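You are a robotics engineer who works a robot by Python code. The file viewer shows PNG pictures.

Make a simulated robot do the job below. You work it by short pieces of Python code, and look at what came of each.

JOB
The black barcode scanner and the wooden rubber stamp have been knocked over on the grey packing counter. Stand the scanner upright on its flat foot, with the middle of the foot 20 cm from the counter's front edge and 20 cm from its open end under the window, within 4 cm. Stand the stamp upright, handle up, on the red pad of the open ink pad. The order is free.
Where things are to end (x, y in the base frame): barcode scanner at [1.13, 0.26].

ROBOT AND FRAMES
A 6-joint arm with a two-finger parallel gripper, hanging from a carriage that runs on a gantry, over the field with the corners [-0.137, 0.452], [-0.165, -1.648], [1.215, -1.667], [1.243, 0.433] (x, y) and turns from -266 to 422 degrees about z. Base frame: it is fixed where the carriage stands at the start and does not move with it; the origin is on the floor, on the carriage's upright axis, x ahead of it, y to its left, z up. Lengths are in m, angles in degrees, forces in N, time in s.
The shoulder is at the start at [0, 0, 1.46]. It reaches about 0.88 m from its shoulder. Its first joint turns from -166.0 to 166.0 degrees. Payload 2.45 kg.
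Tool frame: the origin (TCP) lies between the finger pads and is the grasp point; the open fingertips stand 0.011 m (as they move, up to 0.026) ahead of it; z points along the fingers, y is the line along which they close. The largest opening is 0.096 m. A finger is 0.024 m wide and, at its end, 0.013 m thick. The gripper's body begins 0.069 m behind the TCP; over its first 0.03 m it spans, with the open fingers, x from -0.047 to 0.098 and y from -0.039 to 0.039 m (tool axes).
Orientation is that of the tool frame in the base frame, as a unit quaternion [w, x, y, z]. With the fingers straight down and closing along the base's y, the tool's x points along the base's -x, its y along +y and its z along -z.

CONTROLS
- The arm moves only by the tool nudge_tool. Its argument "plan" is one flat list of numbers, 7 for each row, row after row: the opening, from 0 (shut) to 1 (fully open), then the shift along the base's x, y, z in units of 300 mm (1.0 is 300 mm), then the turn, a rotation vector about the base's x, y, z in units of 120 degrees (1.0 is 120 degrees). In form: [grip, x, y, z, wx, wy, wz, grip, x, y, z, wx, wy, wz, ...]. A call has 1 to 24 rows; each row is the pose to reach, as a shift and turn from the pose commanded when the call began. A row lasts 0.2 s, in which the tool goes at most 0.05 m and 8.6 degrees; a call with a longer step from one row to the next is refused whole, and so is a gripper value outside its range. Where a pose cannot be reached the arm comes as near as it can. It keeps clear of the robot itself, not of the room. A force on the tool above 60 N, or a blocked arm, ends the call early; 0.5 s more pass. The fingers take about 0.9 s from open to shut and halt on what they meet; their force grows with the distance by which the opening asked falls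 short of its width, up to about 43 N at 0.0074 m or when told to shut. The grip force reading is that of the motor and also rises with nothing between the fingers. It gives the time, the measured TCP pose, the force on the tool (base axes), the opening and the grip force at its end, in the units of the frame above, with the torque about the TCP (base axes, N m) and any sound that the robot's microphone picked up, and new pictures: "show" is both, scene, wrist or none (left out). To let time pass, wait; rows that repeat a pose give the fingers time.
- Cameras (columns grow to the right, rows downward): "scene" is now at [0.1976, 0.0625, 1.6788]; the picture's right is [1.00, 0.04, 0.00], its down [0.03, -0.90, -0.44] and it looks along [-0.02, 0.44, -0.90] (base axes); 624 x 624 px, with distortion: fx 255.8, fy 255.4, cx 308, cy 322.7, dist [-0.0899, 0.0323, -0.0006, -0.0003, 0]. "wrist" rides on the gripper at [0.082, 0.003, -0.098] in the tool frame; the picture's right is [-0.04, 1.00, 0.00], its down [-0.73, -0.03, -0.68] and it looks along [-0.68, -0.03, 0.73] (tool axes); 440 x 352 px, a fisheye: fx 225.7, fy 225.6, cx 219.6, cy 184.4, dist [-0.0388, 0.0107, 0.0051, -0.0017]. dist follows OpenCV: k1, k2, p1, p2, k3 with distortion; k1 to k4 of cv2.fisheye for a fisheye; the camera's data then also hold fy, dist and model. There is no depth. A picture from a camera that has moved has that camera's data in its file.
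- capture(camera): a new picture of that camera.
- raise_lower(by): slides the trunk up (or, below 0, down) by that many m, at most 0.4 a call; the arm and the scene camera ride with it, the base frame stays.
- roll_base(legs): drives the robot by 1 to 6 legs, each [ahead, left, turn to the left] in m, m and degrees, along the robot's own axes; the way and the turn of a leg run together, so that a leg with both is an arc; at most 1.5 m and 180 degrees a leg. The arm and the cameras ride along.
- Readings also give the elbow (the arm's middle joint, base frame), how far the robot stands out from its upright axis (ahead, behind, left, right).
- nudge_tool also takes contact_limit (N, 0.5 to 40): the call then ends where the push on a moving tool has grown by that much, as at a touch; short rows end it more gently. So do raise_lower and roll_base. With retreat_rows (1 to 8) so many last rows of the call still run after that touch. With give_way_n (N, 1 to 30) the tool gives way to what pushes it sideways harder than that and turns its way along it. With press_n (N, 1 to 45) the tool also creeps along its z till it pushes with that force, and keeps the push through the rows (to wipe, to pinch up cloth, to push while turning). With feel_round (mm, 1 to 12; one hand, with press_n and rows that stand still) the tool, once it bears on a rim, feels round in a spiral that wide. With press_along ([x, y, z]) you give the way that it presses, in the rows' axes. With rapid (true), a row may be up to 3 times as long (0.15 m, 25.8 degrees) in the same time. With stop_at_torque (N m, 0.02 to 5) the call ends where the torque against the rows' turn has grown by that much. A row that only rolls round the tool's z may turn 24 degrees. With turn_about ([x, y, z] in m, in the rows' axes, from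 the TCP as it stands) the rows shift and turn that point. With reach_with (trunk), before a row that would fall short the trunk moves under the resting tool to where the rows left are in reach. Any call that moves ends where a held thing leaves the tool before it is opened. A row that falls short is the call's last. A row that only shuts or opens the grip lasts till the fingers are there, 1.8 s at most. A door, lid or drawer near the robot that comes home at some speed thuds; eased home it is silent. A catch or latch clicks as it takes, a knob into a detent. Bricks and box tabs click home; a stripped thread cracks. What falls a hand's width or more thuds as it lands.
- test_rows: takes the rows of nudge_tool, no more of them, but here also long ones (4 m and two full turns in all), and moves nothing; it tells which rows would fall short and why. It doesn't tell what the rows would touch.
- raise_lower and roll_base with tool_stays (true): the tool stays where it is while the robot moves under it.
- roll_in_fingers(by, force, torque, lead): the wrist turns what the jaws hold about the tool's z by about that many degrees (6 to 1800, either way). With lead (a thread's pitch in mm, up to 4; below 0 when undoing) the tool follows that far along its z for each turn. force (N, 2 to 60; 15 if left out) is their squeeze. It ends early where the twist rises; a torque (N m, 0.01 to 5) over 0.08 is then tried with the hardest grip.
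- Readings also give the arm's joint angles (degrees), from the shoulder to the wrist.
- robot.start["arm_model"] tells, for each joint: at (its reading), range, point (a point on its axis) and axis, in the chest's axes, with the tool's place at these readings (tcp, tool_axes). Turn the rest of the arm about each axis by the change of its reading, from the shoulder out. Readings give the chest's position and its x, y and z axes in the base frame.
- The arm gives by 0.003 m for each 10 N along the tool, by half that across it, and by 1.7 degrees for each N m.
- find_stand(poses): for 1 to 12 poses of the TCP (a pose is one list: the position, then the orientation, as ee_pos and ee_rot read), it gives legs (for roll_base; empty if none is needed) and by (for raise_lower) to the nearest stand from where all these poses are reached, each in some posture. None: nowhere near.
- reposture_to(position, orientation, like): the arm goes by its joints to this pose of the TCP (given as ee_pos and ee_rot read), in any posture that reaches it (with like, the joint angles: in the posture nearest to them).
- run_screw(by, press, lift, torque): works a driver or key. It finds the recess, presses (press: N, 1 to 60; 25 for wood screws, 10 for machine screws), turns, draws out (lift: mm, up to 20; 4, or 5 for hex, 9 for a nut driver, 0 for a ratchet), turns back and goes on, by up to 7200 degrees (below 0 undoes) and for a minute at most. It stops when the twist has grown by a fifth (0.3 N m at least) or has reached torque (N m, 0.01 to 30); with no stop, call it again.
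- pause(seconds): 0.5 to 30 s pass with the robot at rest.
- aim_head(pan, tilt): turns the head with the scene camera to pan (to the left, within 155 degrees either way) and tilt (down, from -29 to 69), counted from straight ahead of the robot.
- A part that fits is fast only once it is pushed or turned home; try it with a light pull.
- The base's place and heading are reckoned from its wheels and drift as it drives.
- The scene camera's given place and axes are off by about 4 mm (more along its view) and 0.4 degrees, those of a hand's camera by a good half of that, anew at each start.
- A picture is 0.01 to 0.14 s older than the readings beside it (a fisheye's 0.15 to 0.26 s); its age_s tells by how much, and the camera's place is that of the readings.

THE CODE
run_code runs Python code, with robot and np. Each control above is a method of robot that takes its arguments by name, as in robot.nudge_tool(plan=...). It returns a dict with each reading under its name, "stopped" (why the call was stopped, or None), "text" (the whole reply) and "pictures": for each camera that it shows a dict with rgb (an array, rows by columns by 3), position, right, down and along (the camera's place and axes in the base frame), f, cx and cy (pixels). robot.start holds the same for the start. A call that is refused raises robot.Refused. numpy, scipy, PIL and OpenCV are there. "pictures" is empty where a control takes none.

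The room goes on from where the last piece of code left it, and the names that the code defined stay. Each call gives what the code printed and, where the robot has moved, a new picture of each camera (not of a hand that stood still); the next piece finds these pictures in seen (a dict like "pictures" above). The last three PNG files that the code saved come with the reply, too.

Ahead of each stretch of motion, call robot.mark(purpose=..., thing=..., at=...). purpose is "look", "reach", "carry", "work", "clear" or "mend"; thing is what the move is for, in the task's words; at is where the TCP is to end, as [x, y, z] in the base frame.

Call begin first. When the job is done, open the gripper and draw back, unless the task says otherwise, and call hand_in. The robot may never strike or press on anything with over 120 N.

Request:
begin()

```text
The code runs in /workdir/runs/start0.
time: 0.0
ee_pos: [0.4371, 0.0188, 0.9997]
ee_rot: [-0.001, 0.001, 1.0, 0.0]
contact_force: [-0.9, -0.4, 0.3]
ft_torque: [0.02, -0.01, -0.01]
finger_gap: 0.096
grasp_force: 0.1
joint angles: [-2.5, 18.0, 0.0, 95.4, 0.0, -113.4, 2.5]
elbow: [0.1436, 0.007, 1.1333]
trunk travel left (down, up): [-0.414, 0.188]
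robot x, y, heading: [0.0004, 0.0042, 0.2]
stands out: [0.484, 0.094, 0.094, 0.094]
chest position: [0.0009, -0.0002, 1.46]
chest axes: [[1.0, 0.0, 0.0], [0.0, 1.0, 0.0], [0.0, 0.0, 1.0]]
head pan, tilt: [92.2, 63.9]
at 0 s; pictures: scene, wrist
```

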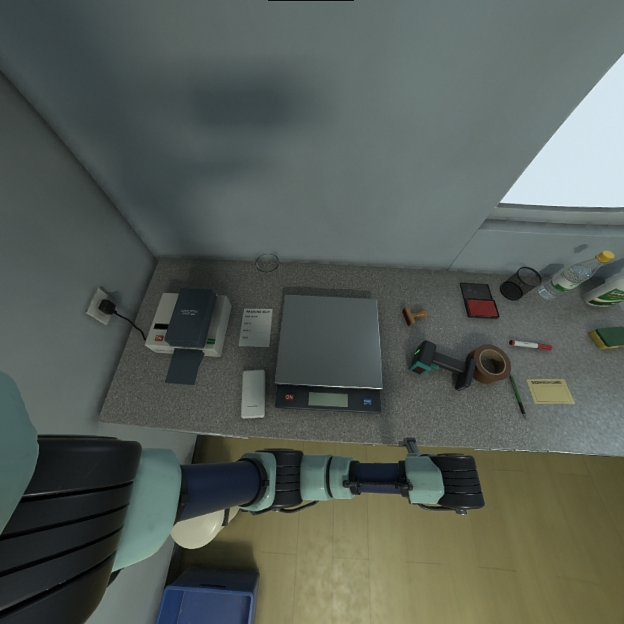

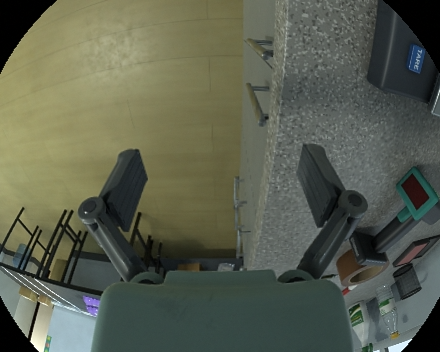

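```python
import json, cv2
from PIL import Image
s=robot.start
for k,v in s.items():
    if k!='pictures': print(k, v)
for c,p in s['pictures'].items():
    print(c,{k:v for k,v in p.items() if k!='rgb'})
im=s['pictures']['scene']['rgb']
Image.fromarray(im[240:470,380:624]).resize((244*4,230*4),Image.BICUBIC).save('a.png')
print([m for m in dir(robot) if not m.startswith('_')])
```

```text
stopped None
text time: 0.0
ee_pos: [0.4371, 0.0188, 0.9997]
ee_rot: [-0.001, 0.001, 1.0, 0.0]
contact_force: [-0.9, -0.4, 0.3]
ft_torque: [0.02, -0.01, -0.01]
finger_gap: 0.096
grasp_force: 0.1
joint angles: [-2.5, 18.0, 0.0, 95.4, 0.0, -113.4, 2.5]
elbow: [0.1436, 0.007, 1.1333]
trunk travel left (down, up): [-0.414, 0.188]
robot x, y, heading: [0.0004, 0.0042, 0.2]
stands out: [0.484, 0.094, 0.094, 0.094]
chest position: [0.0009, -0.0002, 1.46]
chest axes: [[1.0, 0.0, 0.0], [0.0, 1.0, 0.0], [0.0, 0.0, 1.0]]
head pan, tilt: [92.2, 63.9]
time 0.0
ee_pos [0.4371, 0.0188, 0.9997]
ee_rot [-0.001, 0.001, 1.0, 0.0]
contact_force [-0.9, -0.4, 0.3]
ft_torque [0.02, -0.01, -0.01]
finger_gap 0.096
grasp_force 0.1
joint angles [-2.5, 18.0, 0.0, 95.4, 0.0, -113.4, 2.5]
elbow [0.1436, 0.007, 1.1333]
trunk travel left (down, up) [-0.414, 0.188]
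robot x, y, heading [0.0004, 0.0042, 0.2]
stands out [0.484, 0.094, 0.094, 0.094]
chest position [0.0009, -0.0002, 1.46]
chest axes [[1.0, 0.0, 0.0], [0.0, 1.0, 0.0], [0.0, 0.0, 1.0]]
head pan, tilt [92.2, 63.9]
arm_model {'at': [-2.5, 17.98, 0.0, 95.41, 0.0, -113.4, 2.5], 'range': [[-164.0, 164.0], [-66.0, 124.0], [0.0, 0.0], [2.0, 147.0], [-164.0, 164.0], [-115.0, 55.0], [-172.0, 172.0]], 'point': [[0.0, 0.0, 0.1009], [0.0, 0.0, 0.0], [0.0328, 0.0014, -0.101], [0.1438, 0.0063, -0.3254], [0.2475, 0.0108, -0.3203], [0.437, 0.0191, -0.2382], [0.437, 0.0191, -0.3082]], 'axis': [[0.0, 0.0, -1.0], [0.0437, -0.999, 0.0], [0.0, 0.0, 0.0], [0.0437, -0.999, 0.0], [0.9169, 0.0401, 0.3971], [0.0436, -0.999, 0.0001], [0.0, -0.0001, -1.0]], 'slides': [False, False, False, False, False, False, False], 'tcp': [0.437, 0.0191, -0.4598], 'tool_axes': [[-1.0, 0.0, 0.0], [0.0, 1.0, -0.0001], [0.0, -0.0001, -1.0]]}
scene {'position': array([0.1976, 0.0625, 1.6788]), 'right': array([0.9993, 0.0378, 0.    ]), 'down': array([ 0.0339, -0.8978, -0.4392]), 'along': array([-0.0166,  0.4389, -0.8984]), 'f': 255.8, 'cx': 308.0, 'cy': 322.7, 'fy': 255.4, 'dist': array([-0.0899,  0.0323, -0.0006, -0.0003,  0.    ]), 'model': 'radial', 'age_s': 0.108}
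wrist {'position': array([0.355 , 0.0229, 1.098 ]), 'right': array([ 4.020e-02,  9.992e-01, -3.000e-04]), 'down': array([ 0.734 , -0.0293,  0.6785]), 'along': array([ 0.6779, -0.0275, -0.7347]), 'f': 225.7, 'cx': 219.6, 'cy': 184.4, 'fy': 225.6, 'dist': array([-0.0388,  0.0107,  0.0051, -0.0017]), 'model': 'fisheye', 'age_s': 0.233}
['Refused', 'start']
at 0 s; pictures: a.png
```

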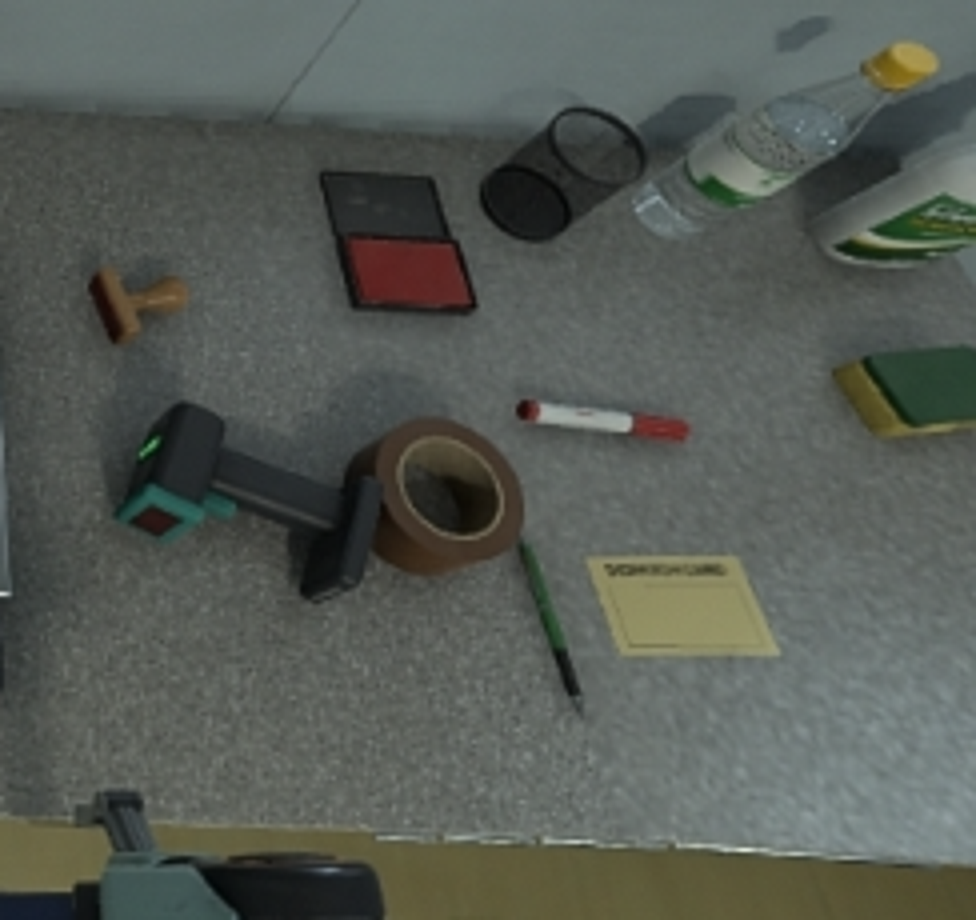

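```python
from scipy.spatial.transform import Rotation as Rot
def K(p): return np.array([[p['f'],0,p['cx']],[0,p['fy'],p['cy']],[0,0,1.]])
def Rc(p): return np.array([p['right'],p['down'],p['along']]).T
def ray(p,uv):
    a=np.array(uv,float).reshape(-1,1,2)
    if p['model']=='fisheye': n=cv2.fisheye.undistortPoints(a,K(p),np.array(p['dist'],float))
    else: n=cv2.undistortPointsIter(a,K(p),np.array(p['dist'],float),None,None,(3,100,1e-9))
    n=n.reshape(-1,2); d=np.c_[n,np.ones(len(n))]@Rc(p).T
    d/=np.linalg.norm(d,axis=1)[:,None]
    return d if np.ndim(uv)>1 else d[0]
def proj(p,X):
    Xc=(np.array(X,float).reshape(-1,3)-p['position'])@Rc(p)
    if p['model']=='fisheye':
        r=np.hypot(Xc[:,0],Xc[:,1]); th=np.arctan2(r,Xc[:,2]); k=p['dist']
        td=th*(1+k[0]*th**2+k[1]*th**4+k[2]*th**6+k[3]*th**8)
        u=np.c_[p['f']*td*Xc[:,0]/r+p['cx'],p['fy']*td*Xc[:,1]/r+p['cy']]
    else:
        u=cv2.projectPoints(Xc.reshape(-1,1,3),np.zeros(3),np.zeros(3),K(p),np.array(p['dist'],float))[0].reshape(-1,2)
    return u if np.ndim(X)>1 else u[0]
def onz(p,uv,z):
    d=ray(p,uv); return p['position']+d*((z-p['position'][2])/d[...,2])[...,None]
def tri(obs):
    A=np.zeros((3,3));b=np.zeros(3)
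    for p,uv in obs:
        d=ray(p,uv);M=np.eye(3)-np.outer(d,d);A+=M;b+=M@p['position']
    X=np.linalg.solve(A,b)
    return X,[np.round(proj(p,X)-uv,1) for p,uv in obs]
def cap(c,n=6):
    ps=[robot.capture(camera=c)['pictures'][c] for i in range(n)]
    p=dict(ps[-1]); p['rgb']=np.mean([q['rgb'] for q in ps],axis=0).astype(np.uint8); return p
def crop(p,x0,y0,x1,y1,k,name,pts=None,gam=1.0,grid=10):
    im=p['rgb'][y0:y1,x0:x1]
    im=(255*(im/255.)**gam).astype(np.uint8)
    im=cv2.resize(im,None,fx=k,fy=k,interpolation=cv2.INTER_CUBIC)
    for x in range((x0//grid+1)*grid,x1,grid):
        X=int((x-x0+.5)*k); cv2.line(im,(X,0),(X,8),(255,255,0),1); cv2.putText(im,str(x),(X-12,20),0,0.35,(255,255,0),1)
    for y in range((y0//grid+1)*grid,y1,grid):
        Y=int((y-y0+.5)*k); cv2.line(im,(0,Y),(8,Y),(255,255,0),1); cv2.putText(im,str(y),(10,Y+4),0,0.35,(255,255,0),1)
    if pts is not None:
        for u in pts: cv2.circle(im,(int((u[0]-x0+.5)*k),int((u[1]-y0+.5)*k)),2,(255,0,255),-1)
    Image.fromarray(im).save(name)
np.set_printoptions(precision=4,suppress=True)
S0=cap('scene');W0=cap('wrist')
crop(S0,390,290,530,410,8,'a.png',gam=0.7)
crop(W0,320,150,440,320,6,'b.png',gam=0.7)
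crop(W0,320,0,440,120,6,'c.png',gam=0.7)
```

```text
at 0 s; pictures: a.png, b.png, c.png
```

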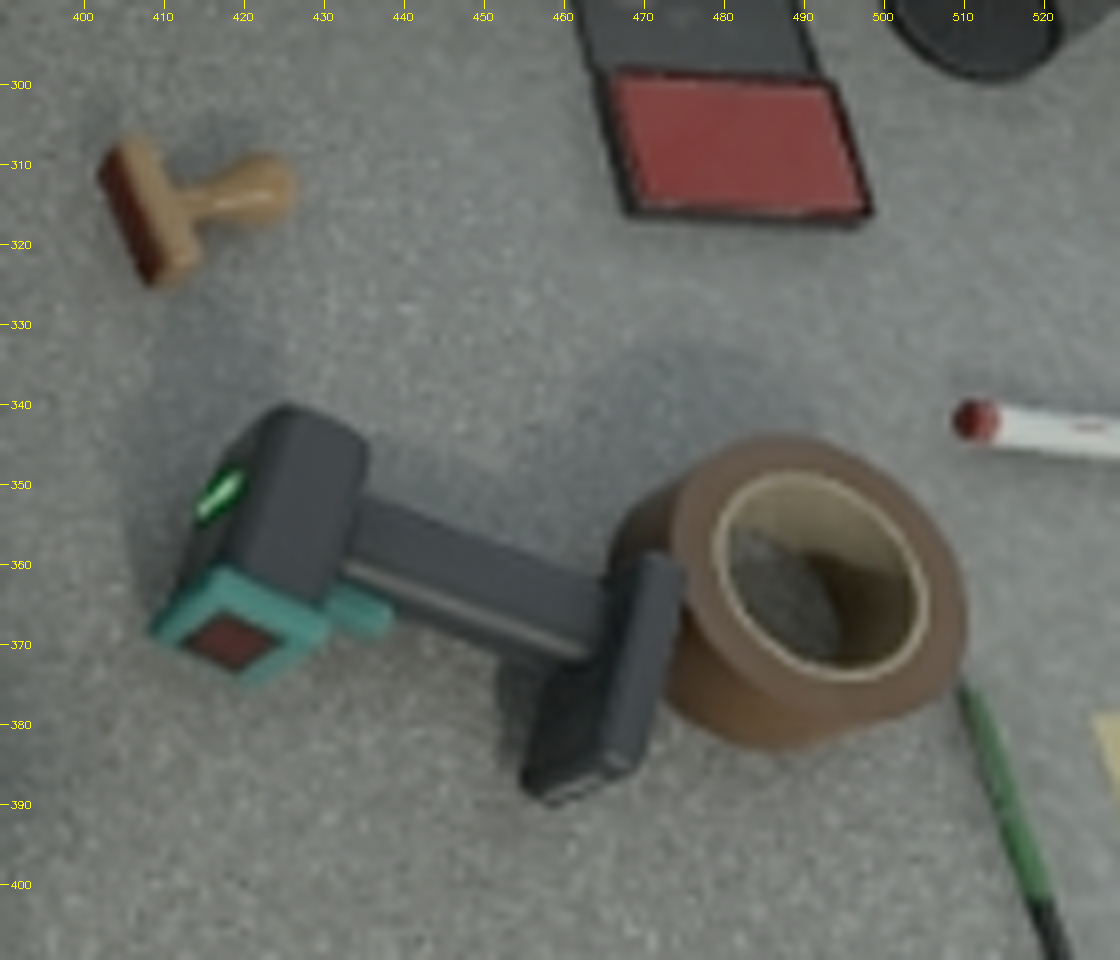

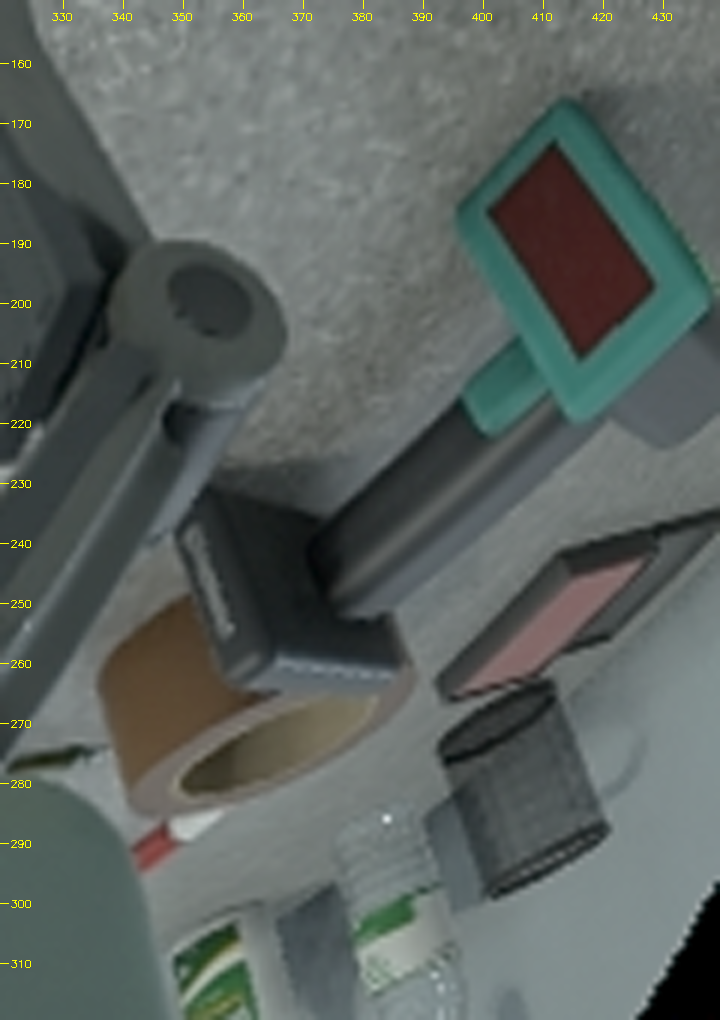

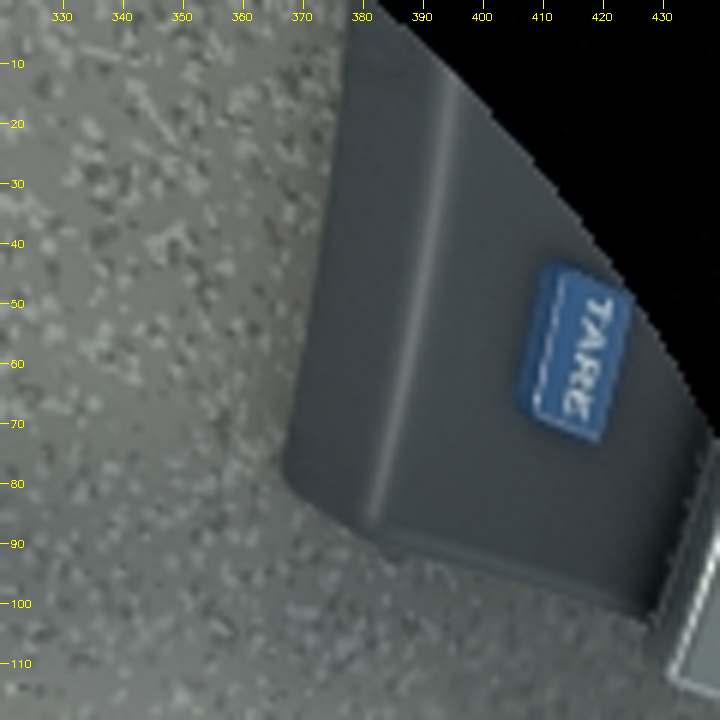

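```python
def T(a,b):
    X,e=tri([(S0,a),(W0,b)]); print(X,e); return X
T((418.2,369.7),(414.5,191))  # window centre
T((469.5,315.3),(414.5,246))  # pad front-left
T((497,316),(395.5,265))  # pad front-right
T((465.8,298.6),(427,242.5))
T((368,402),(416.5,58))
T((466,385),(363,259.5))
for z in (0.85,0.87,0.9):
    print(z,onz(S0,[(100,421),(400,444),(620,455),(160,258),(446,270)],z))
```

```text
[0.5172 0.2767 0.9469] [array([-0.1, -0.1]), array([-0.1,  0.2])]
[0.7361 0.4795 0.9265] [array([-0.3, -0.1]), array([-0.3,  0.3])]
[0.8364 0.4828 0.9246] [array([-0.8, -0.4]), array([-0.7,  0.7])]
[0.7436 0.5485 0.9227] [array([0.2, 0.1]), array([ 0.2, -0.2])]
[0.3583 0.1774 0.9561] [array([-0.3,  0.1]), array([0.1, 1.1])]
[0.6375 0.229  0.9732] [array([-0.9, -0.7]), array([-1.3,  1.1])]
0.85 [[-0.4656  0.0935  0.85  ]
 [ 0.4735  0.0722  0.85  ]
 [ 1.1362  0.059   0.85  ]
 [-0.4607  0.751   0.85  ]
 [ 0.7439  0.7317  0.85  ]]
0.87 [[-0.4496  0.0927  0.87  ]
 [ 0.4668  0.072   0.87  ]
 [ 1.1136  0.0591  0.87  ]
 [-0.4448  0.7344  0.87  ]
 [ 0.7308  0.7156  0.87  ]]
0.9 [[-0.4256  0.0916  0.9   ]
 [ 0.4569  0.0716  0.9   ]
 [ 1.0796  0.0592  0.9   ]
 [-0.421   0.7095  0.9   ]
 [ 0.711   0.6914  0.9   ]]
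at 0 s; pictures: none, as the robot has not moved
```

```python
robot.mark(purpose='look',thing='packing counter',at=[0.437,0.019,1.0])
r=robot.aim_head(pan=35,tilt=52)
print(r['text'])
S1=cap('scene',10)
print({k:v for k,v in S1.items() if k!='rgb'})
def ortho(p,x0,x1,y0,y1,z,res,name,gam=0.7,step=0.05):
    xs=np.arange(x0,x1,res);ys=np.arange(y1,y0,-res)
    X,Y=np.meshgrid(xs,ys);u=proj(p,np.c_[X.ravel(),Y.ravel(),np.full(X.size,z)]).astype(np.float32)
    im=cv2.remap(p['rgb'],u[:,0].reshape(X.shape),u[:,1].reshape(X.shape),cv2.INTER_CUBIC)
    im=(255*(im/255.)**gam).astype(np.uint8)
    for x in np.arange(np.ceil(x0/step)*step,x1,step):
        c=int((x-x0)/res);cv2.line(im,(c,0),(c,8),(255,255,0));cv2.putText(im,'%.2f'%x,(c-14,20),0,0.35,(255,255,0))
    for y in np.arange(np.ceil(y0/step)*step,y1,step):
        c=int((y1-y)/res);cv2.line(im,(0,c),(8,c),(255,255,0));cv2.putText(im,'%.2f'%y,(10,c+4),0,0.35,(255,255,0))
    Image.fromarray(im).save(name)
ortho(S1,0.3,1.45,0,0.75,0.91,0.001,'a.png')
```

```text
time: 1.7
ee_pos: [0.4371, 0.0188, 0.9997]
ee_rot: [-0.001, 0.001, 1.0, 0.0]
contact_force: [-0.8, -0.1, 0.1]
ft_torque: [-0.01, 0.0, 0.0]
finger_gap: 0.096
grasp_force: 0.1
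joint angles: [-2.5, 18.0, 0.0, 95.4, 0.0, -113.4, 2.5]
elbow: [0.1436, 0.007, 1.1333]
trunk travel left (down, up): [-0.414, 0.188]
robot x, y, heading: [0.0004, 0.0042, 0.2]
stands out: [0.484, 0.094, 0.139, 0.094]
chest position: [0.0009, -0.0002, 1.46]
chest axes: [[1.0, 0.0, 0.0], [0.0, 1.0, 0.0], [0.0, 0.0, 1.0]]
head pan, tilt: [35.1, 52.0]
{'position': array([0.2621, 0.0436, 1.6933]), 'right': array([ 0.5744, -0.8185,  0.    ]), 'down': array([-0.6451, -0.4527, -0.6156]), 'along': array([ 0.5039,  0.3536, -0.7881]), 'f': 255.8, 'cx': 308.0, 'cy': 322.7, 'fy': 255.4, 'dist': array([-0.0899,  0.0323, -0.0006, -0.0003,  0.    ]), 'model': 'radial', 'age_s': 0.083}
at 2 s; pictures: scene, wrist, a.png
```

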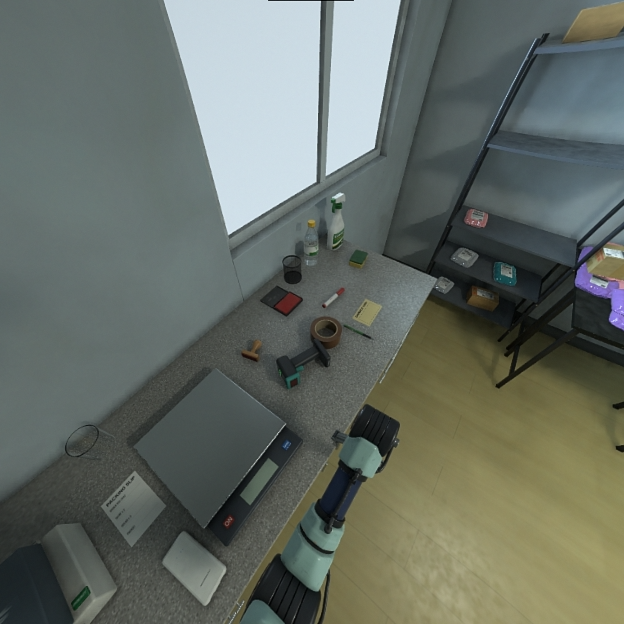

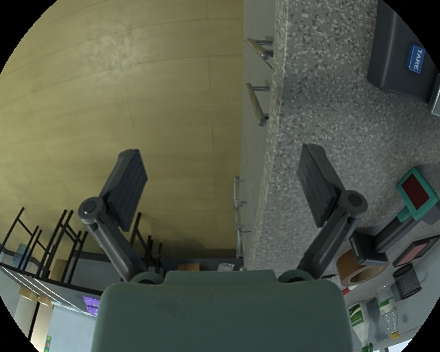

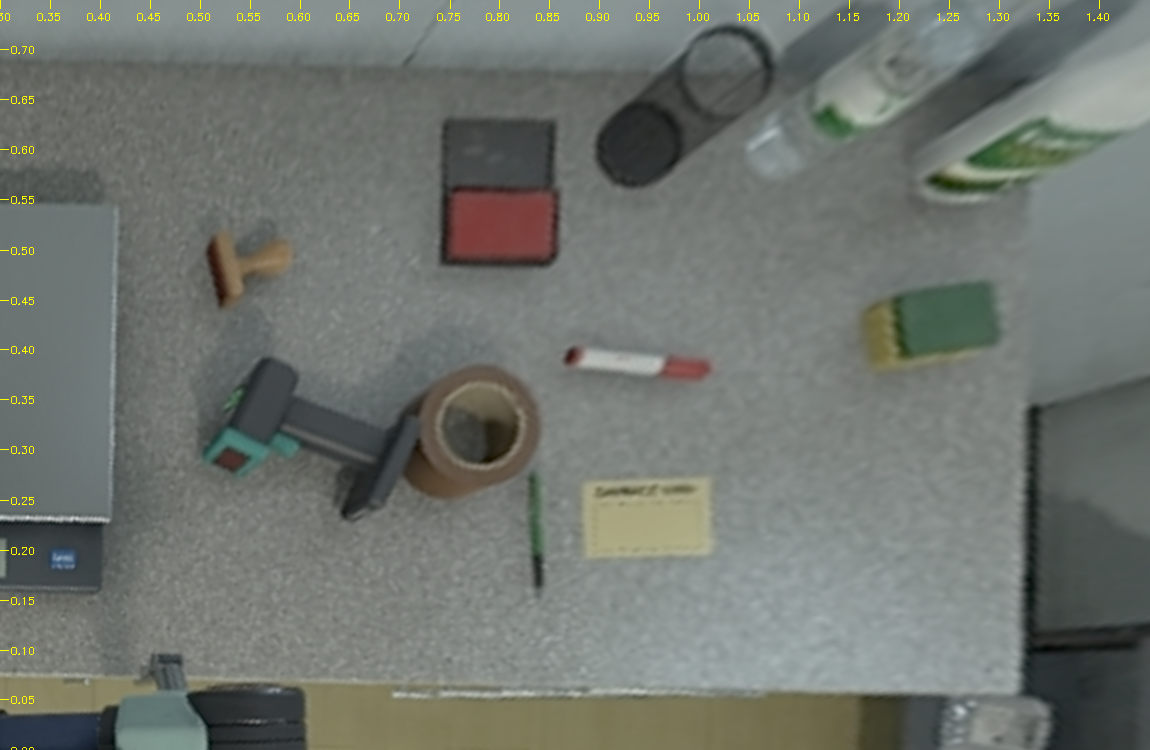

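```python
from scipy.optimize import least_squares
AM=robot.start['arm_model']; J=[0,1,3,4,5,6]
AT=np.array(AM['at'])[J];RG=np.array(AM['range'])[J];PT=np.array(AM['point'])[J];AX=np.array(AM['axis'])[J];AX/=np.linalg.norm(AX,axis=1)[:,None]
def rod(a,t):
    Kx=np.array([[0,-a[2],a[1]],[a[2],0,-a[0]],[-a[1],a[0],0]]);return np.eye(3)+np.sin(t)*Kx+(1-np.cos(t))*Kx@Kx
def fk(q,full=False):
    R=np.eye(3);t=np.zeros(3);P=[]
    for i in range(6):
        P.append(R@PT[i]+t)
        Ri=rod(AX[i],np.radians(q[i]-AT[i])); t=t+R@(PT[i]-Ri@PT[i]); R=R@Ri
    p=R@np.array(AM['tcp'])+t; Rt=R@np.array(AM['tool_axes']).T
    return (p,Rt,P) if full else (p,Rt)
L1=np.linalg.norm(PT[2]-PT[1]);L2=np.linalg.norm(PT[4]-PT[2]);LT=np.linalg.norm(np.array(AM['tcp'])-PT[4]);print(L1,L2,LT)
def el(v): return np.degrees(np.arctan2(v[2],np.hypot(v[0],v[1])))
e1=el(PT[2]-PT[1]);e2=el(PT[4]-PT[2]);e4=el(AX[3])
def wrap(a): return (a+180)%360-180
def ik(p,R,chest,hd=0):
    Rb=rod([0,0,1],np.radians(hd)); p=Rb.T@(np.array(p)-chest);R=Rb.T@R
    w=p-LT*R[:,2];d=np.linalg.norm(w)
    if d>L1+L2 or d<0.1: return []
    az=np.arctan2(w[1],w[0]);q1=-np.degrees(az)
    a=np.degrees(np.arccos((L1**2+d*d-L2**2)/(2*L1*d)));b=180-np.degrees(np.arccos((L1**2+L2**2-d*d)/(2*L1*L2)))
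    E1=el(w)-a;q2=AT[1]+E1-e1;q3=AT[2]+b-(e2-e1)
    E4=np.radians(e4+q2-AT[1]+q3-AT[2])
    f=np.array([np.cos(E4)*np.cos(az),np.cos(E4)*np.sin(az),np.sin(E4)]);n=np.array([np.sin(az),-np.cos(az),0]);up=np.cross(n,f)
    z=R[:,2];out=[]
    for sg in(-1,1):
        q5=sg*np.degrees(np.arccos(np.clip(z@f,-1,1)))
        q4=np.degrees(np.arctan2(sg*z@np.cross(f,up),sg*z@up))
        q=np.array([q1,q2,q3,q4,q5,0]);_,R0=fk(q)
        q[5]=np.degrees(np.arctan2(R[:,0]@R0[:,1],R[:,0]@R0[:,0]))
        out.append(q)
    return out
def marg(q): return np.min(np.minimum(q-RG[:,0],RG[:,1]-q))
def Rq(q): return Rot.from_quat([q[1],q[2],q[3],q[0]]).as_matrix()
def qR(R): q=Rot.from_matrix(R).as_quat(); return [q[3],q[0],q[1],q[2]]
print(ik(s['ee_pos'],Rq(s['ee_rot']),np.array(s['chest position'])))
def ori(az,pitch,flip=False):
    # tool z heads to azimuth az, pitch below horizontal (90 = down); camera under (flip False) 
    a=np.radians(az);t=np.radians(pitch);h=np.array([np.cos(a),np.sin(a),0]);Z=np.array([0,0,1.])
    z=h*np.cos(t)-Z*np.sin(t);x=-h*np.sin(t)-Z*np.cos(t)
    if flip:x=-x
    return np.c_[x,np.cross(z,x),z]
for ch in ([0.55,0,1.55],[0.6,0,1.6],[0.45,0.1,1.6],[0.7,0.0,1.55]):
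  print(ch)
  for nm,p,R in [('stamp pick',[0.565,0.485,0.925],ori(190,50,True)),('stamp put',[0.79,0.515,0.985],ori(90,40)),('stamp put0',[0.79,0.515,0.985],ori(10,40)),
    ('scan pick',[0.61,0.305,0.943],ori(-20,90)),('scan put',[1.13,0.26,0.99],ori(90,0,True)),
    ('scan pickB',[0.61,0.305,0.943],ori(-20,60,True)),('scan putB',[1.13,0.26,0.99],ori(90,30))]:
    print('  ',nm,[(np.round(q).astype(int).tolist(),round(marg(q))) for q in ik(p,R,np.array(ch))])
```

```text
0.35581356073089737 0.3061599581917923 0.2216
[array([  -2.4915,   17.9007,   95.4304,    0.0056, -113.4526,    2.6083]), array([  -2.4915,   17.9007,   95.4304, -179.9944,  113.4526, -177.3871])]
[0.55, 0, 1.55]
   stamp pick []
   stamp put [([-55, 15, 64, 40, -43, -56], 62), ([-55, 15, 64, -140, 43, 124], 12)]
   stamp put0 [([-81, 32, 37, -55, -63, 95], 35), ([-81, 32, 37, 125, 63, -85], -8)]
   scan pick [([-79, -5, 96, 0, -91, 99], 24), ([-79, -5, 96, 180, 91, -81], -36)]
   scan put []
   scan pickB [([-97, 2, 84, -27, -99, -64], 16), ([-97, 2, 84, 153, 99, 116], -44)]
   scan putB []
[0.6, 0, 1.6]
   stamp pick []
   stamp put [([-61, 14, 56, 45, -32, -59], 54), ([-61, 14, 56, -135, 32, 121], 23)]
   stamp put0 []
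   scan pick [([-88, -4, 86, 0, -82, 108], 33), ([-88, -4, 86, 180, 82, -72], -27)]
   scan put []
   scan pickB [([-105, 6, 69, -24, -93, -52], 22), ([-105, 6, 69, 156, 93, 128], -38)]
   scan putB []
[0.45, 0.1, 1.6]
   stamp pick []
   stamp put [([-36, 20, 48, 56, -49, -86], 46), ([-36, 20, 48, -124, 49, 94], 6)]
   stamp put0 [([-66, 20, 46, -56, -50, 88], 44), ([-66, 20, 46, 124, 50, -92], 5)]
   scan pick [([-52, -12, 93, 0, -81, 72], 34), ([-52, -12, 93, 180, 81, -108], -26)]
   scan put []
   scan pickB [([-77, -12, 87, -30, -81, -77], 34), ([-77, -12, 87, 150, 81, 103], -26)]
   scan putB []
[0.7, 0.0, 1.55]
   stamp pick []
   stamp put [([-75, 4, 80, 19, -36, -25], 67), ([-75, 4, 80, -161, 36, 155], 3)]
   stamp put0 [([-99, 33, 36, -52, -76, 106], 34), ([-99, 33, 36, 128, 76, -74], -21)]
   scan pick [([-106, -4, 95, 0, -91, 126], 24), ([-106, -4, 95, 180, 91, -54], -36)]
   scan put []
   scan pickB [([-120, 10, 73, -20, -106, -42], 9), ([-120, 10, 73, 160, 106, 138], -51)]
   scan putB [([-9, 21, 51, 63, -73, -102], 42), ([-9, 21, 51, -117, 73, 78], -18)]
at 2 s; pictures: none, as the robot has not moved
```

```python
def best(p,R,ch):
    o=ik(p,R,np.array(ch))
    return (marg(o[0]),o[0]) if o else (-99,None)
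res=[]
for bx in np.arange(0.2,0.85,0.05):
  rr=[]
  for by in np.arange(-0.1,0.4,0.05):
    for bz in (1.46,1.5,1.54,1.58,1.62):
      ch=[bx,by,bz]
      L=[best([0.565,0.485,0.925],ori(190,50,True),ch),best([0.6,0.49,1.0],ori(190,50,True),ch),best([0.79,0.515,0.985],ori(5,40),ch),best([0.61,0.305,0.943],ori(-20,80),ch),best([0.61,0.305,1.05],ori(-20,80),ch)]
      m=min(l[0] for l in L); rr.append((m,ch,L))
  m,ch,L=max(rr,key=lambda a:a[0]); print(round(m),np.round(ch,2),[np.round(l[1]).astype(int).tolist() for l in L if l[1] is not None])
for ch in ([0.6,0.1,1.54],[0.7,0.1,1.54],[0.8,0.1,1.54]):
  for az in (-40,-20,0,60,90):
    print(ch,az,[(np.round(q).astype(int).tolist(),round(marg(q))) for q in ik([1.13,0.26,0.99],ori(az,10,True),np.array(ch))])
```

```text
-6 [0.2  0.3  1.46] [[-23, 44, 26, 8, -109, 12], [-22, 47, 35, 9, -121, 14], [-25, 21, 73, -21, -48, 28], [-3, 6, 100, -4, -97, 22], [-3, 11, 114, -4, -116, 21]]
-3 [0.25 0.35 1.54] [[-19, 35, 27, 6, -102, 8], [-19, 34, 45, 6, -118, 10], [-22, 11, 72, -22, -37, 29], [6, -3, 95, -2, -83, 14], [6, -1, 113, -3, -103, 14]]
-1 [0.3  0.35 1.58] [[-22, 27, 33, 7, -99, 10], [-21, 25, 52, 8, -116, 11], [-25, 5, 72, -29, -32, 39], [7, -10, 95, -2, -75, 14], [7, -10, 115, -2, -95, 13]]
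3 [0.35 0.35 1.62] [[-24, 22, 31, 9, -92, 11], [-23, 18, 55, 9, -112, 13], [-29, 0, 70, -41, -29, 53], [8, -16, 92, -2, -66, 13], [8, -19, 115, -2, -86, 12]]
7 [0.4  0.25 1.62] [[-40, 28, 20, 19, -84, 22], [-38, 20, 52, 18, -108, 28], [-49, 4, 65, -53, -42, 76], [-21, -22, 96, -7, -67, 44], [-21, -25, 119, -7, -86, 41]]
10 [0.45 0.2  1.62] [[-51, 29, 19, 25, -81, 29], [-47, 19, 53, 24, -105, 37], [-60, 6, 62, -55, -50, 85], [-44, -24, 98, -10, -69, 67], [-44, -28, 121, -9, -88, 64]]
10 [0.5  0.2  1.62] [[-56, 17, 40, 28, -87, 37], [-53, 12, 63, 27, -105, 43], [-68, 2, 67, -55, -57, 90], [-58, -29, 100, -10, -70, 81], [-58, -33, 123, -10, -88, 78]]
15 [0.55 0.15 1.62] [[-67, 23, 29, 33, -79, 42], [-62, 15, 59, 31, -100, 51], [-79, 9, 59, -55, -64, 98], [-82, -24, 98, -10, -76, 105], [-82, -28, 121, -10, -95, 101]]
17 [0.6  0.15 1.62] [[-74, 18, 39, 36, -79, 49], [-69, 11, 64, 34, -98, 57], [-87, 7, 61, -54, -70, 102], [-99, -24, 98, -9, -79, 121], [-99, -28, 121, -9, -97, 118]]
17 [0.65 0.2  1.62] [[-80, 4, 58, 38, -81, 57], [-74, 0, 78, 36, -97, 63], [-96, -1, 71, -52, -78, 106], [-123, -28, 100, -6, -80, 144], [-123, -33, 123, -6, -98, 142]]
13 [0.7  0.2  1.62] [[-89, 4, 59, 41, -76, 64], [-83, -2, 80, 38, -92, 70], [-105, 0, 70, -49, -84, 112], [-137, -24, 97, -4, -83, 158], [-137, -28, 121, -4, -102, 156]]
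9 [0.75 0.15 1.62] [[-97, 14, 44, 44, -68, 66], [-92, 7, 71, 40, -86, 75], [-110, 12, 55, -48, -86, 117], [-136, -13, 90, -4, -86, 157], [-136, -16, 113, -4, -106, 156]]
8 [0.8  0.15 1.62] [[-105, 17, 40, 46, -62, 70], [-99, 7, 70, 41, -81, 81], [-117, 16, 48, -45, -89, 123], [-143, -7, 84, -3, -87, 164], [-143, -10, 107, -3, -107, 163]]
[0.6, 0.1, 1.54] -40 []
[0.6, 0.1, 1.54] -20 [([-36, 22, 35, -101, -56, -57], 33), ([-36, 22, 35, 79, 56, 123], -1)]
[0.6, 0.1, 1.54] 0 [([-27, 10, 54, -118, -31, -53], 46), ([-27, 10, 54, 62, 31, 127], 24)]
[0.6, 0.1, 1.54] 60 []
[0.6, 0.1, 1.54] 90 []
[0.7, 0.1, 1.54] -40 [([-49, 21, 36, -82, -84, -58], 31), ([-49, 21, 36, 98, 84, 122], -29)]
[0.7, 0.1, 1.54] -20 [([-46, 5, 60, -91, -64, -67], 51), ([-46, 5, 60, 89, 64, 113], -9)]
[0.7, 0.1, 1.54] 0 [([-37, -6, 72, -105, -38, -64], 59), ([-37, -6, 72, 75, 38, 116], 17)]
[0.7, 0.1, 1.54] 60 [([5, 4, 61, 91, -63, 67], 52), ([5, 4, 61, -89, 63, -113], -8)]
[0.7, 0.1, 1.54] 90 []
[0.8, 0.1, 1.54] -40 [([-62, 8, 56, -76, -96, -62], 19), ([-62, 8, 56, 104, 96, 118], -41)]
[0.8, 0.1, 1.54] -20 [([-62, -6, 72, -84, -79, -68], 36), ([-62, -6, 72, 96, 79, 112], -24)]
[0.8, 0.1, 1.54] 0 [([-55, -16, 81, -96, -54, -66], 50), ([-55, -16, 81, 84, 54, 114], 1)]
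[0.8, 0.1, 1.54] 60 [([7, -12, 78, 90, -65, 68], 50), ([7, -12, 78, -90, 65, -112], -10)]
[0.8, 0.1, 1.54] 90 [([10, 7, 58, 77, -95, 63], 20), ([10, 7, 58, -103, 95, -117], -40)]
at 2 s; pictures: none, as the robot has not moved
```

```python
def show(r):
    print({k:r.get(k) for k in ('time','stopped','ee_pos','ee_rot','contact_force','ft_torque','finger_gap','grasp_force','joint angles','chest position','robot x, y, heading')})
    known=('time','ee_pos','ee_rot','contact_force','ft_torque','finger_gap','grasp_force','joint angles','elbow','trunk travel','robot x','stands out','chest','head pan')
    for l in r['text'].split('\n'):
        if not l.startswith(known): print('>>',l)
robot.mark(purpose='reach',thing='wooden rubber stamp',at=[0.68,0.54,1.12])
r=robot.raise_lower(by=0.12);show(r)
th=np.radians(80);d=np.array([0.62,0.104,0])
v=rod([0,0,1],-th/2-np.radians(0.2))@d*(th/2)/np.sin(th/2);print(v)
r=robot.roll_base(legs=[[float(v[0]),float(v[1]),80]]);show(r)
r=robot.aim_head(pan=0,tilt=69)
```

```text
{'time': 3.6, 'stopped': None, 'ee_pos': [0.4374, 0.0188, 1.1201], 'ee_rot': [-0.002, 0.001, 1.0, 0.0], 'contact_force': [0.4, -0.6, -0.2], 'ft_torque': [0.01, -0.02, 0.03], 'finger_gap': 0.096, 'grasp_force': 0.0, 'joint angles': [-2.5, 18.0, 0.0, 95.4, 0.0, -113.4, 2.5], 'chest position': [0.0, 0.0005, 1.5792], 'robot x, y, heading': [0.0004, 0.0042, 0.2]}
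[ 0.5872 -0.3484  0.    ]
{'time': 7.5, 'stopped': None, 'ee_pos': [0.6991, 0.5244, 1.1202], 'ee_rot': [0.0, -0.635, 0.773, 0.0], 'contact_force': [-0.2, 0.6, -0.6], 'ft_torque': [0.0, 0.01, -0.01], 'finger_gap': 0.096, 'grasp_force': 0.0, 'joint angles': [-2.5, 18.0, 0.0, 95.5, 0.0, -113.5, 2.5], 'chest position': [0.6332, 0.0911, 1.5788], 'robot x, y, heading': [0.6338, 0.0949, 78.9]}
>> cut short: leg 1
at 9 s; pictures: scene, wrist
```

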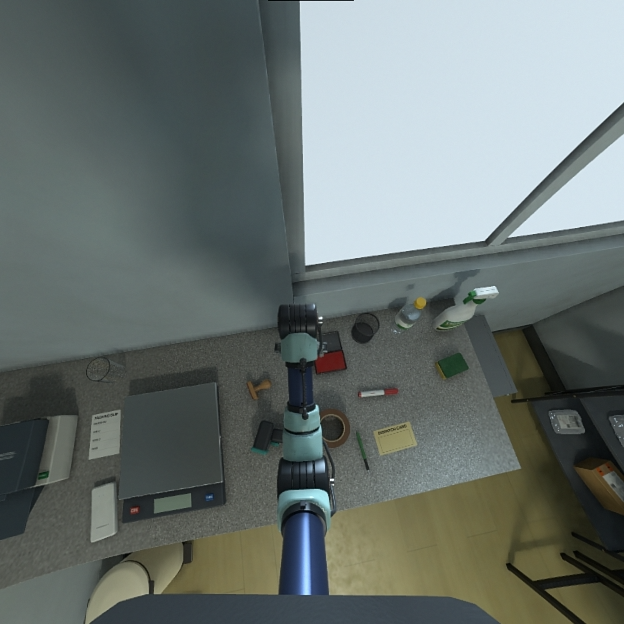

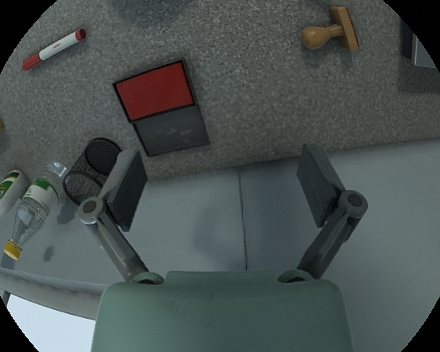

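```python
S2=cap('scene',10);W2=cap('wrist',10)
print(S2['position'],W2['position'])
crop(W2,285,0,375,70,10,'a.png',gam=0.7)
ortho(W2,0.45,0.95,0.35,0.7,0.91,0.0005,'b.png',step=0.02)
ortho(S2,0.3,1.45,0,0.75,0.91,0.001,'c.png')
```

```text
[0.6836 0.3426 1.7933] [0.6809 0.4439 1.2178]
at 9 s; pictures: a.png, b.png, c.png
```

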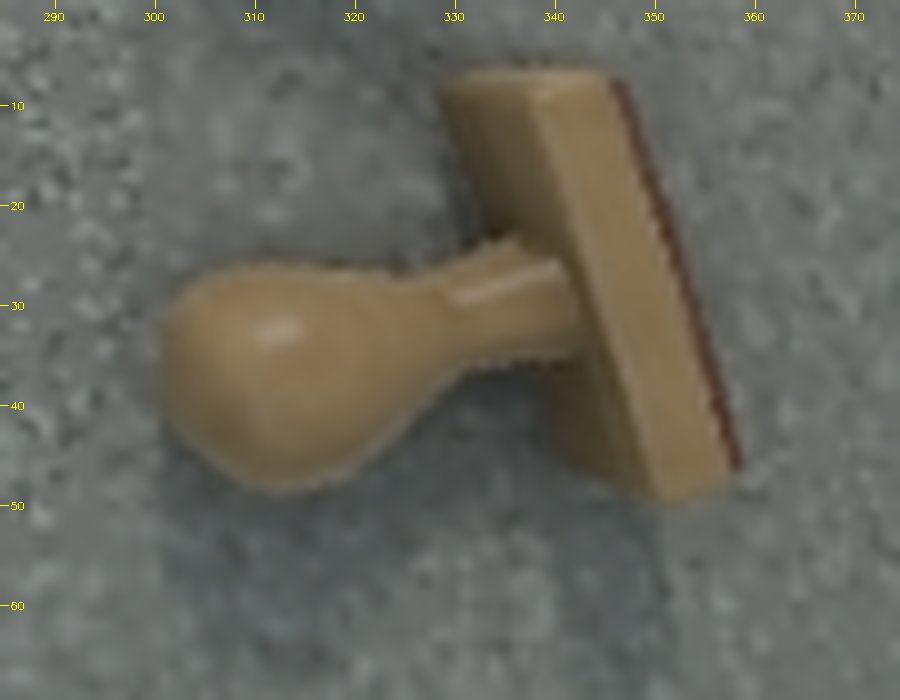

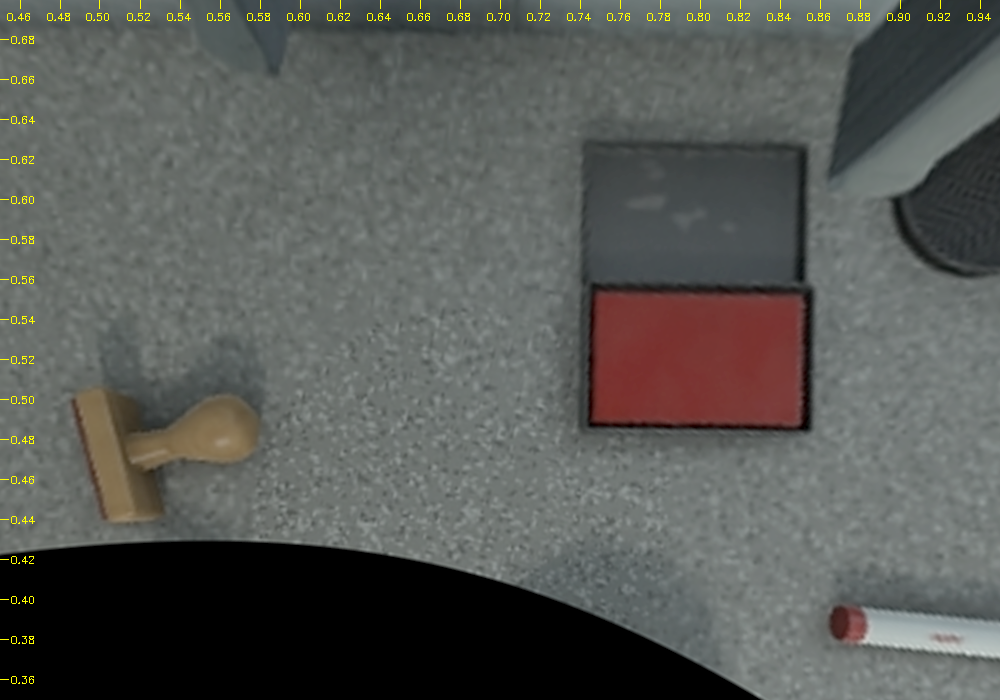

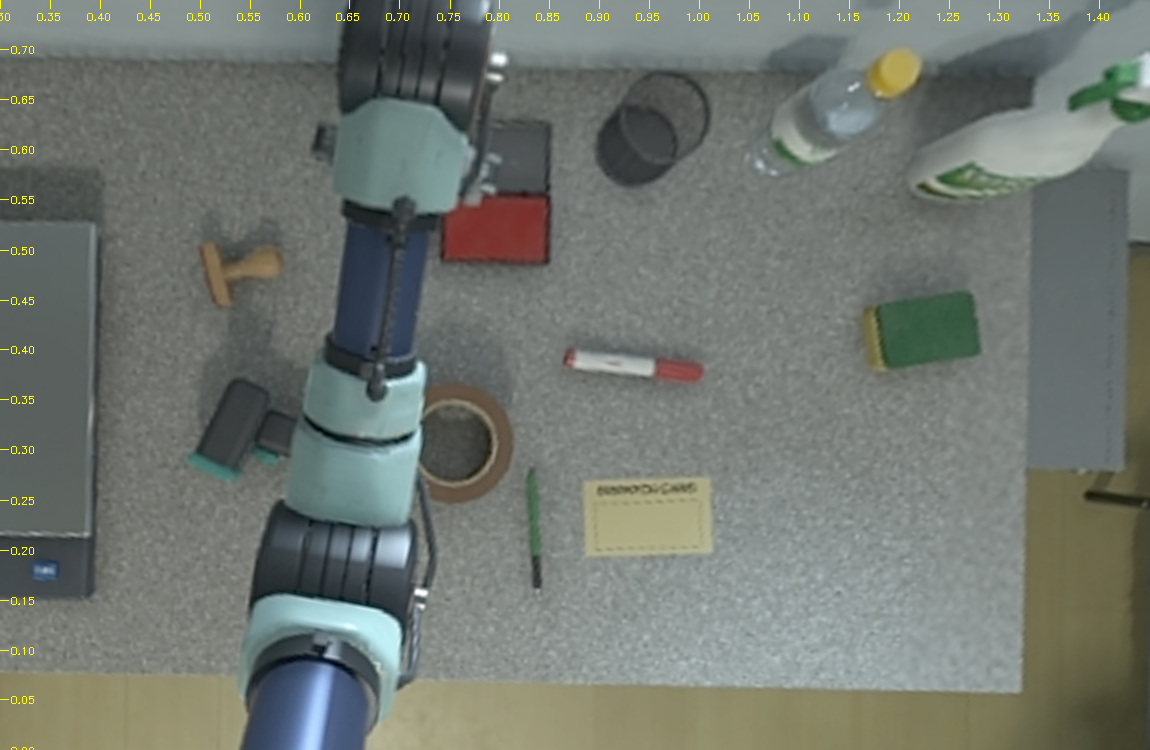

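```python
print('knob',onz(W2,(312.3,37),0.926), tri([(W2,(312.3,37)),(S0,(422,313))]))
for z in(0.94,0.945,0.95): print(z,onz(W2,[(337.5,7.5),(350,50),(346.5,7.5),(358.7,46.5)],z))
print(onz(W2,[(328.3,8.5),(341,46)],0.911))
def redc(p,box):
    x0,y0,x1,y1=box;im=cv2.resize(p['rgb'][y0:y1,x0:x1],None,fx=4,fy=4,interpolation=cv2.INTER_CUBIC).astype(float)
    d=im[...,0]-im[...,1];m=(d>0.5*np.percentile(d,95)).astype(np.uint8)
    c=max(cv2.findContours(m,0,1)[0],key=cv2.contourArea)[:,0]
    return (c+.5)/4-.5+[x0,y0]
for z in (0.92,0.924):
  for p,b in ((W2,(105,55,205,130)),(S0,(460,295,502,320)),(S1,(270,288,306,318))):
    X=onz(p,redc(p,b),z);print(z,cv2.minAreaRect((X[:,:2]*1000).astype(np.float32)))
```

```text
knob [0.5682 0.4833 0.926 ] (array([0.5689, 0.4823, 0.9265]), [array([-0.5, -0.6]), array([-0.1, -0.3])])
0.94 [[0.5328 0.4415 0.94  ]
 [0.5193 0.5004 0.94  ]
 [0.5193 0.4408 0.94  ]
 [0.5046 0.4952 0.94  ]]
0.945 [[0.5354 0.4415 0.945 ]
 [0.5222 0.4994 0.945 ]
 [0.5222 0.4408 0.945 ]
 [0.5078 0.4943 0.945 ]]
0.95 [[0.5381 0.4416 0.95  ]
 [0.5251 0.4984 0.95  ]
 [0.5251 0.4409 0.95  ]
 [0.511  0.4933 0.95  ]]
[[0.5321 0.4432 0.911 ]
 [0.5178 0.5    0.911 ]]
0.92 ((794.794677734375, 518.0941772460938), (62.07246017456055, 100.06777954101562), 88.9671630859375)
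0.92 ((795.1316528320312, 515.7324829101562), (63.098567962646484, 100.16273498535156), 88.57728576660156)
0.92 ((794.7106323242188, 519.21484375), (63.4738655090332, 100.3572769165039), 89.03427124023438)
0.924 ((793.2648315429688, 517.09765625), (61.23867416381836, 98.72368621826172), 88.96723175048828)
0.924 ((791.9818115234375, 513.34326171875), (62.765953063964844, 99.634765625), 88.57728576660156)
0.924 ((791.9557495117188, 516.7547607421875), (63.145530700683594, 99.83822631835938), 89.0344009399414)
at 9 s; pictures: none, as the robot has not moved
```

```python
cur=r
def pose(): return np.array(cur['ee_pos']),Rq(cur['ee_rot'])
def mkrows(wps,g0,v=0.04,w=7.5,smooth=0.0,ease=True):
    # wps: list of (p,R,g); flowing path through them
    p0,R0=pose();P=[(p0,R0,g0)]+[(np.array(a,float),b,c) for a,b,c in wps]
    D=[]
    for (a,Ra,ga),(b,Rb,gb) in zip(P,P[1:]):
        rv=Rot.from_matrix(Rb@Ra.T).as_rotvec();n=max(2,int(30*max(np.linalg.norm(b-a)/v,np.degrees(np.linalg.norm(rv))/w)))
        for t in np.arange(1,n+1)/n:
            D.append(np.r_[ga+(gb-ga)*t,a+(b-a)*t-p0,Rot.from_matrix(Rot.from_rotvec(rv*t).as_matrix()@Ra@R0.T).as_rotvec()])
    D=np.array([np.r_[g0,np.zeros(6)]]+D)
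    if smooth:
        k=int(30*smooth);E=np.r_[2*D[0]-D[k:0:-1],D,2*D[-1]-D[-2:-k-2:-1]]
        D=np.array([np.convolve(E[:,i],np.ones(2*k+1)/(2*k+1),'valid') for i in range(7)]).T
    N=int(np.ceil(len(D)/30))+(1 if ease else 0)
    st=np.ones(N)
    if ease and N>2: st[0]=st[-1]=0.5
    ts=np.cumsum(st)/st.sum()*(len(D)-1)
    rows=np.array([[np.interp(t,np.arange(len(D)),D[:,i]) for i in range(7)] for t in ts])
    rows[:,0]=np.clip(rows[:,0],0,1)
    return rows
def flat(rows): return [float(x) for x in (rows/np.r_[1,[.3]*3,[np.radians(120)]*3]).ravel()]
def check(rows):
    p0,R0=pose();o=[]
    for a in rows:
        q=ik(p0+a[1:4],Rot.from_rotvec(a[4:]).as_matrix()@R0,np.array(cur['chest position']),cur['robot x, y, heading'][2])
        o.append(round(marg(q[0])) if q else None)
    print(len(rows),'margins',o, np.round(q[0]) if q else None)
    return all(m is not None and m>0 for m in o)
def run(rows,**k):
    global cur
    cur=robot.nudge_tool(plan=flat(rows),**k);show(cur);return cur
knob=np.array([0.5685,0.483,0.926]);Rg=ori(193.5,42,True)
pg=knob-Rg@np.array([-0.004,0,0.014]);print(pg,ik(pg,Rg,np.array(cur['chest position']),78.9))
pre=pg-Rg[:,2]*0.05+[0,0,0.015]
rows=mkrows([(pre,Rg,0.7)],1.0)
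ok=check(rows);print(robot.test_rows(plan=flat(rows))['text'])
if ok:
    robot.mark(purpose='reach',thing='wooden rubber stamp',at=pg.tolist())
    run(rows)
```

```text
[0.576  0.4848 0.9383] []
12 margins [1, 1, 1, 1, 2, 4, 6, 8, 11, 13, 17, 18] [  6.  27.  42.  40. -97.  54.]
every row is in reach
{'time': 11.8, 'stopped': None, 'ee_pos': [0.6138, 0.4933, 0.9881], 'ee_rot': [-0.403, -0.108, 0.907, -0.05], 'contact_force': [0.2, -0.9, 0.6], 'ft_torque': [-0.03, -0.02, -0.01], 'finger_gap': 0.0666, 'grasp_force': 0.0, 'joint angles': [6.3, 26.7, 0.0, 42.3, 39.7, -96.8, 53.8], 'chest position': [0.6334, 0.0913, 1.5789], 'robot x, y, heading': [0.634, 0.0951, 78.9]}
>> joints allow a turn about the tool's z of: [110.0, -220.0]
at 12 s; pictures: scene, wrist
```

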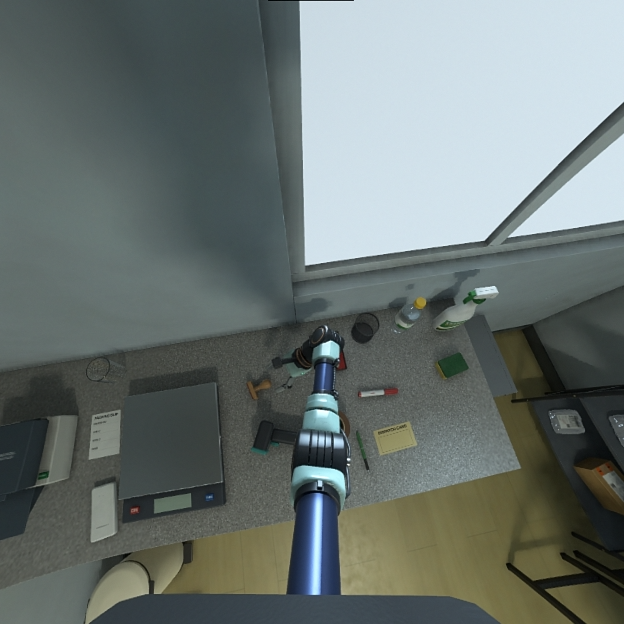

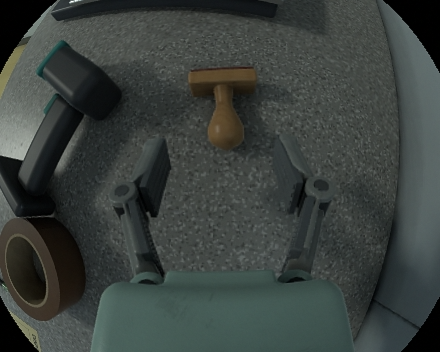

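```python
W3=cap('wrist',10);S3=cap('scene',6)
crop(W3,180,55,270,160,9,'a.png',gam=0.7,pts=proj(W3,[knob,[0.527,0.471,0.946]]))
crop(W3,0,30,135,230,5,'b.png',gam=0.55)
crop(S3,240,315,360,460,7,'c.png',gam=0.7)
print(robot.test_rows(plan=flat(mkrows([(pg,Rg,0.7)],0.7)))['text'])
for dz in (0.02,0.03,0.04):
    ch=np.array(cur['chest position'])-[0,0,dz]
    print(dz,[np.round(ik(p,R,ch,78.9)[:1]) for p,R in ((pg,Rg),([1.13,0.26,0.99],ori(15,10,True)),([0.795,0.515,0.99],ori(89,45)))])
```

```text
every row is in reach
0.02 [array([[  2.,  27.,  36.,  42., -90.,  52.]]), array([[  57.,    4.,   57., -161.,  -20.,  -17.]]), array([[ 20.,  -4.,  91.,  28., -49., -41.]])]
0.03 [array([[  2.,  25.,  42.,  42., -92.,  55.]]), array([[  57.,    2.,   61., -159.,  -18.,  -19.]]), array([[ 20.,  -5.,  93.,  27., -50., -40.]])]
0.04 [array([[  2.,  23.,  46.,  42., -95.,  57.]]), array([[  57.,    1.,   65., -155.,  -15.,  -23.]]), array([[ 20.,  -5.,  95.,  26., -52., -39.]])]
at 12 s; pictures: scene, wrist, a.png, b.png, c.png
```

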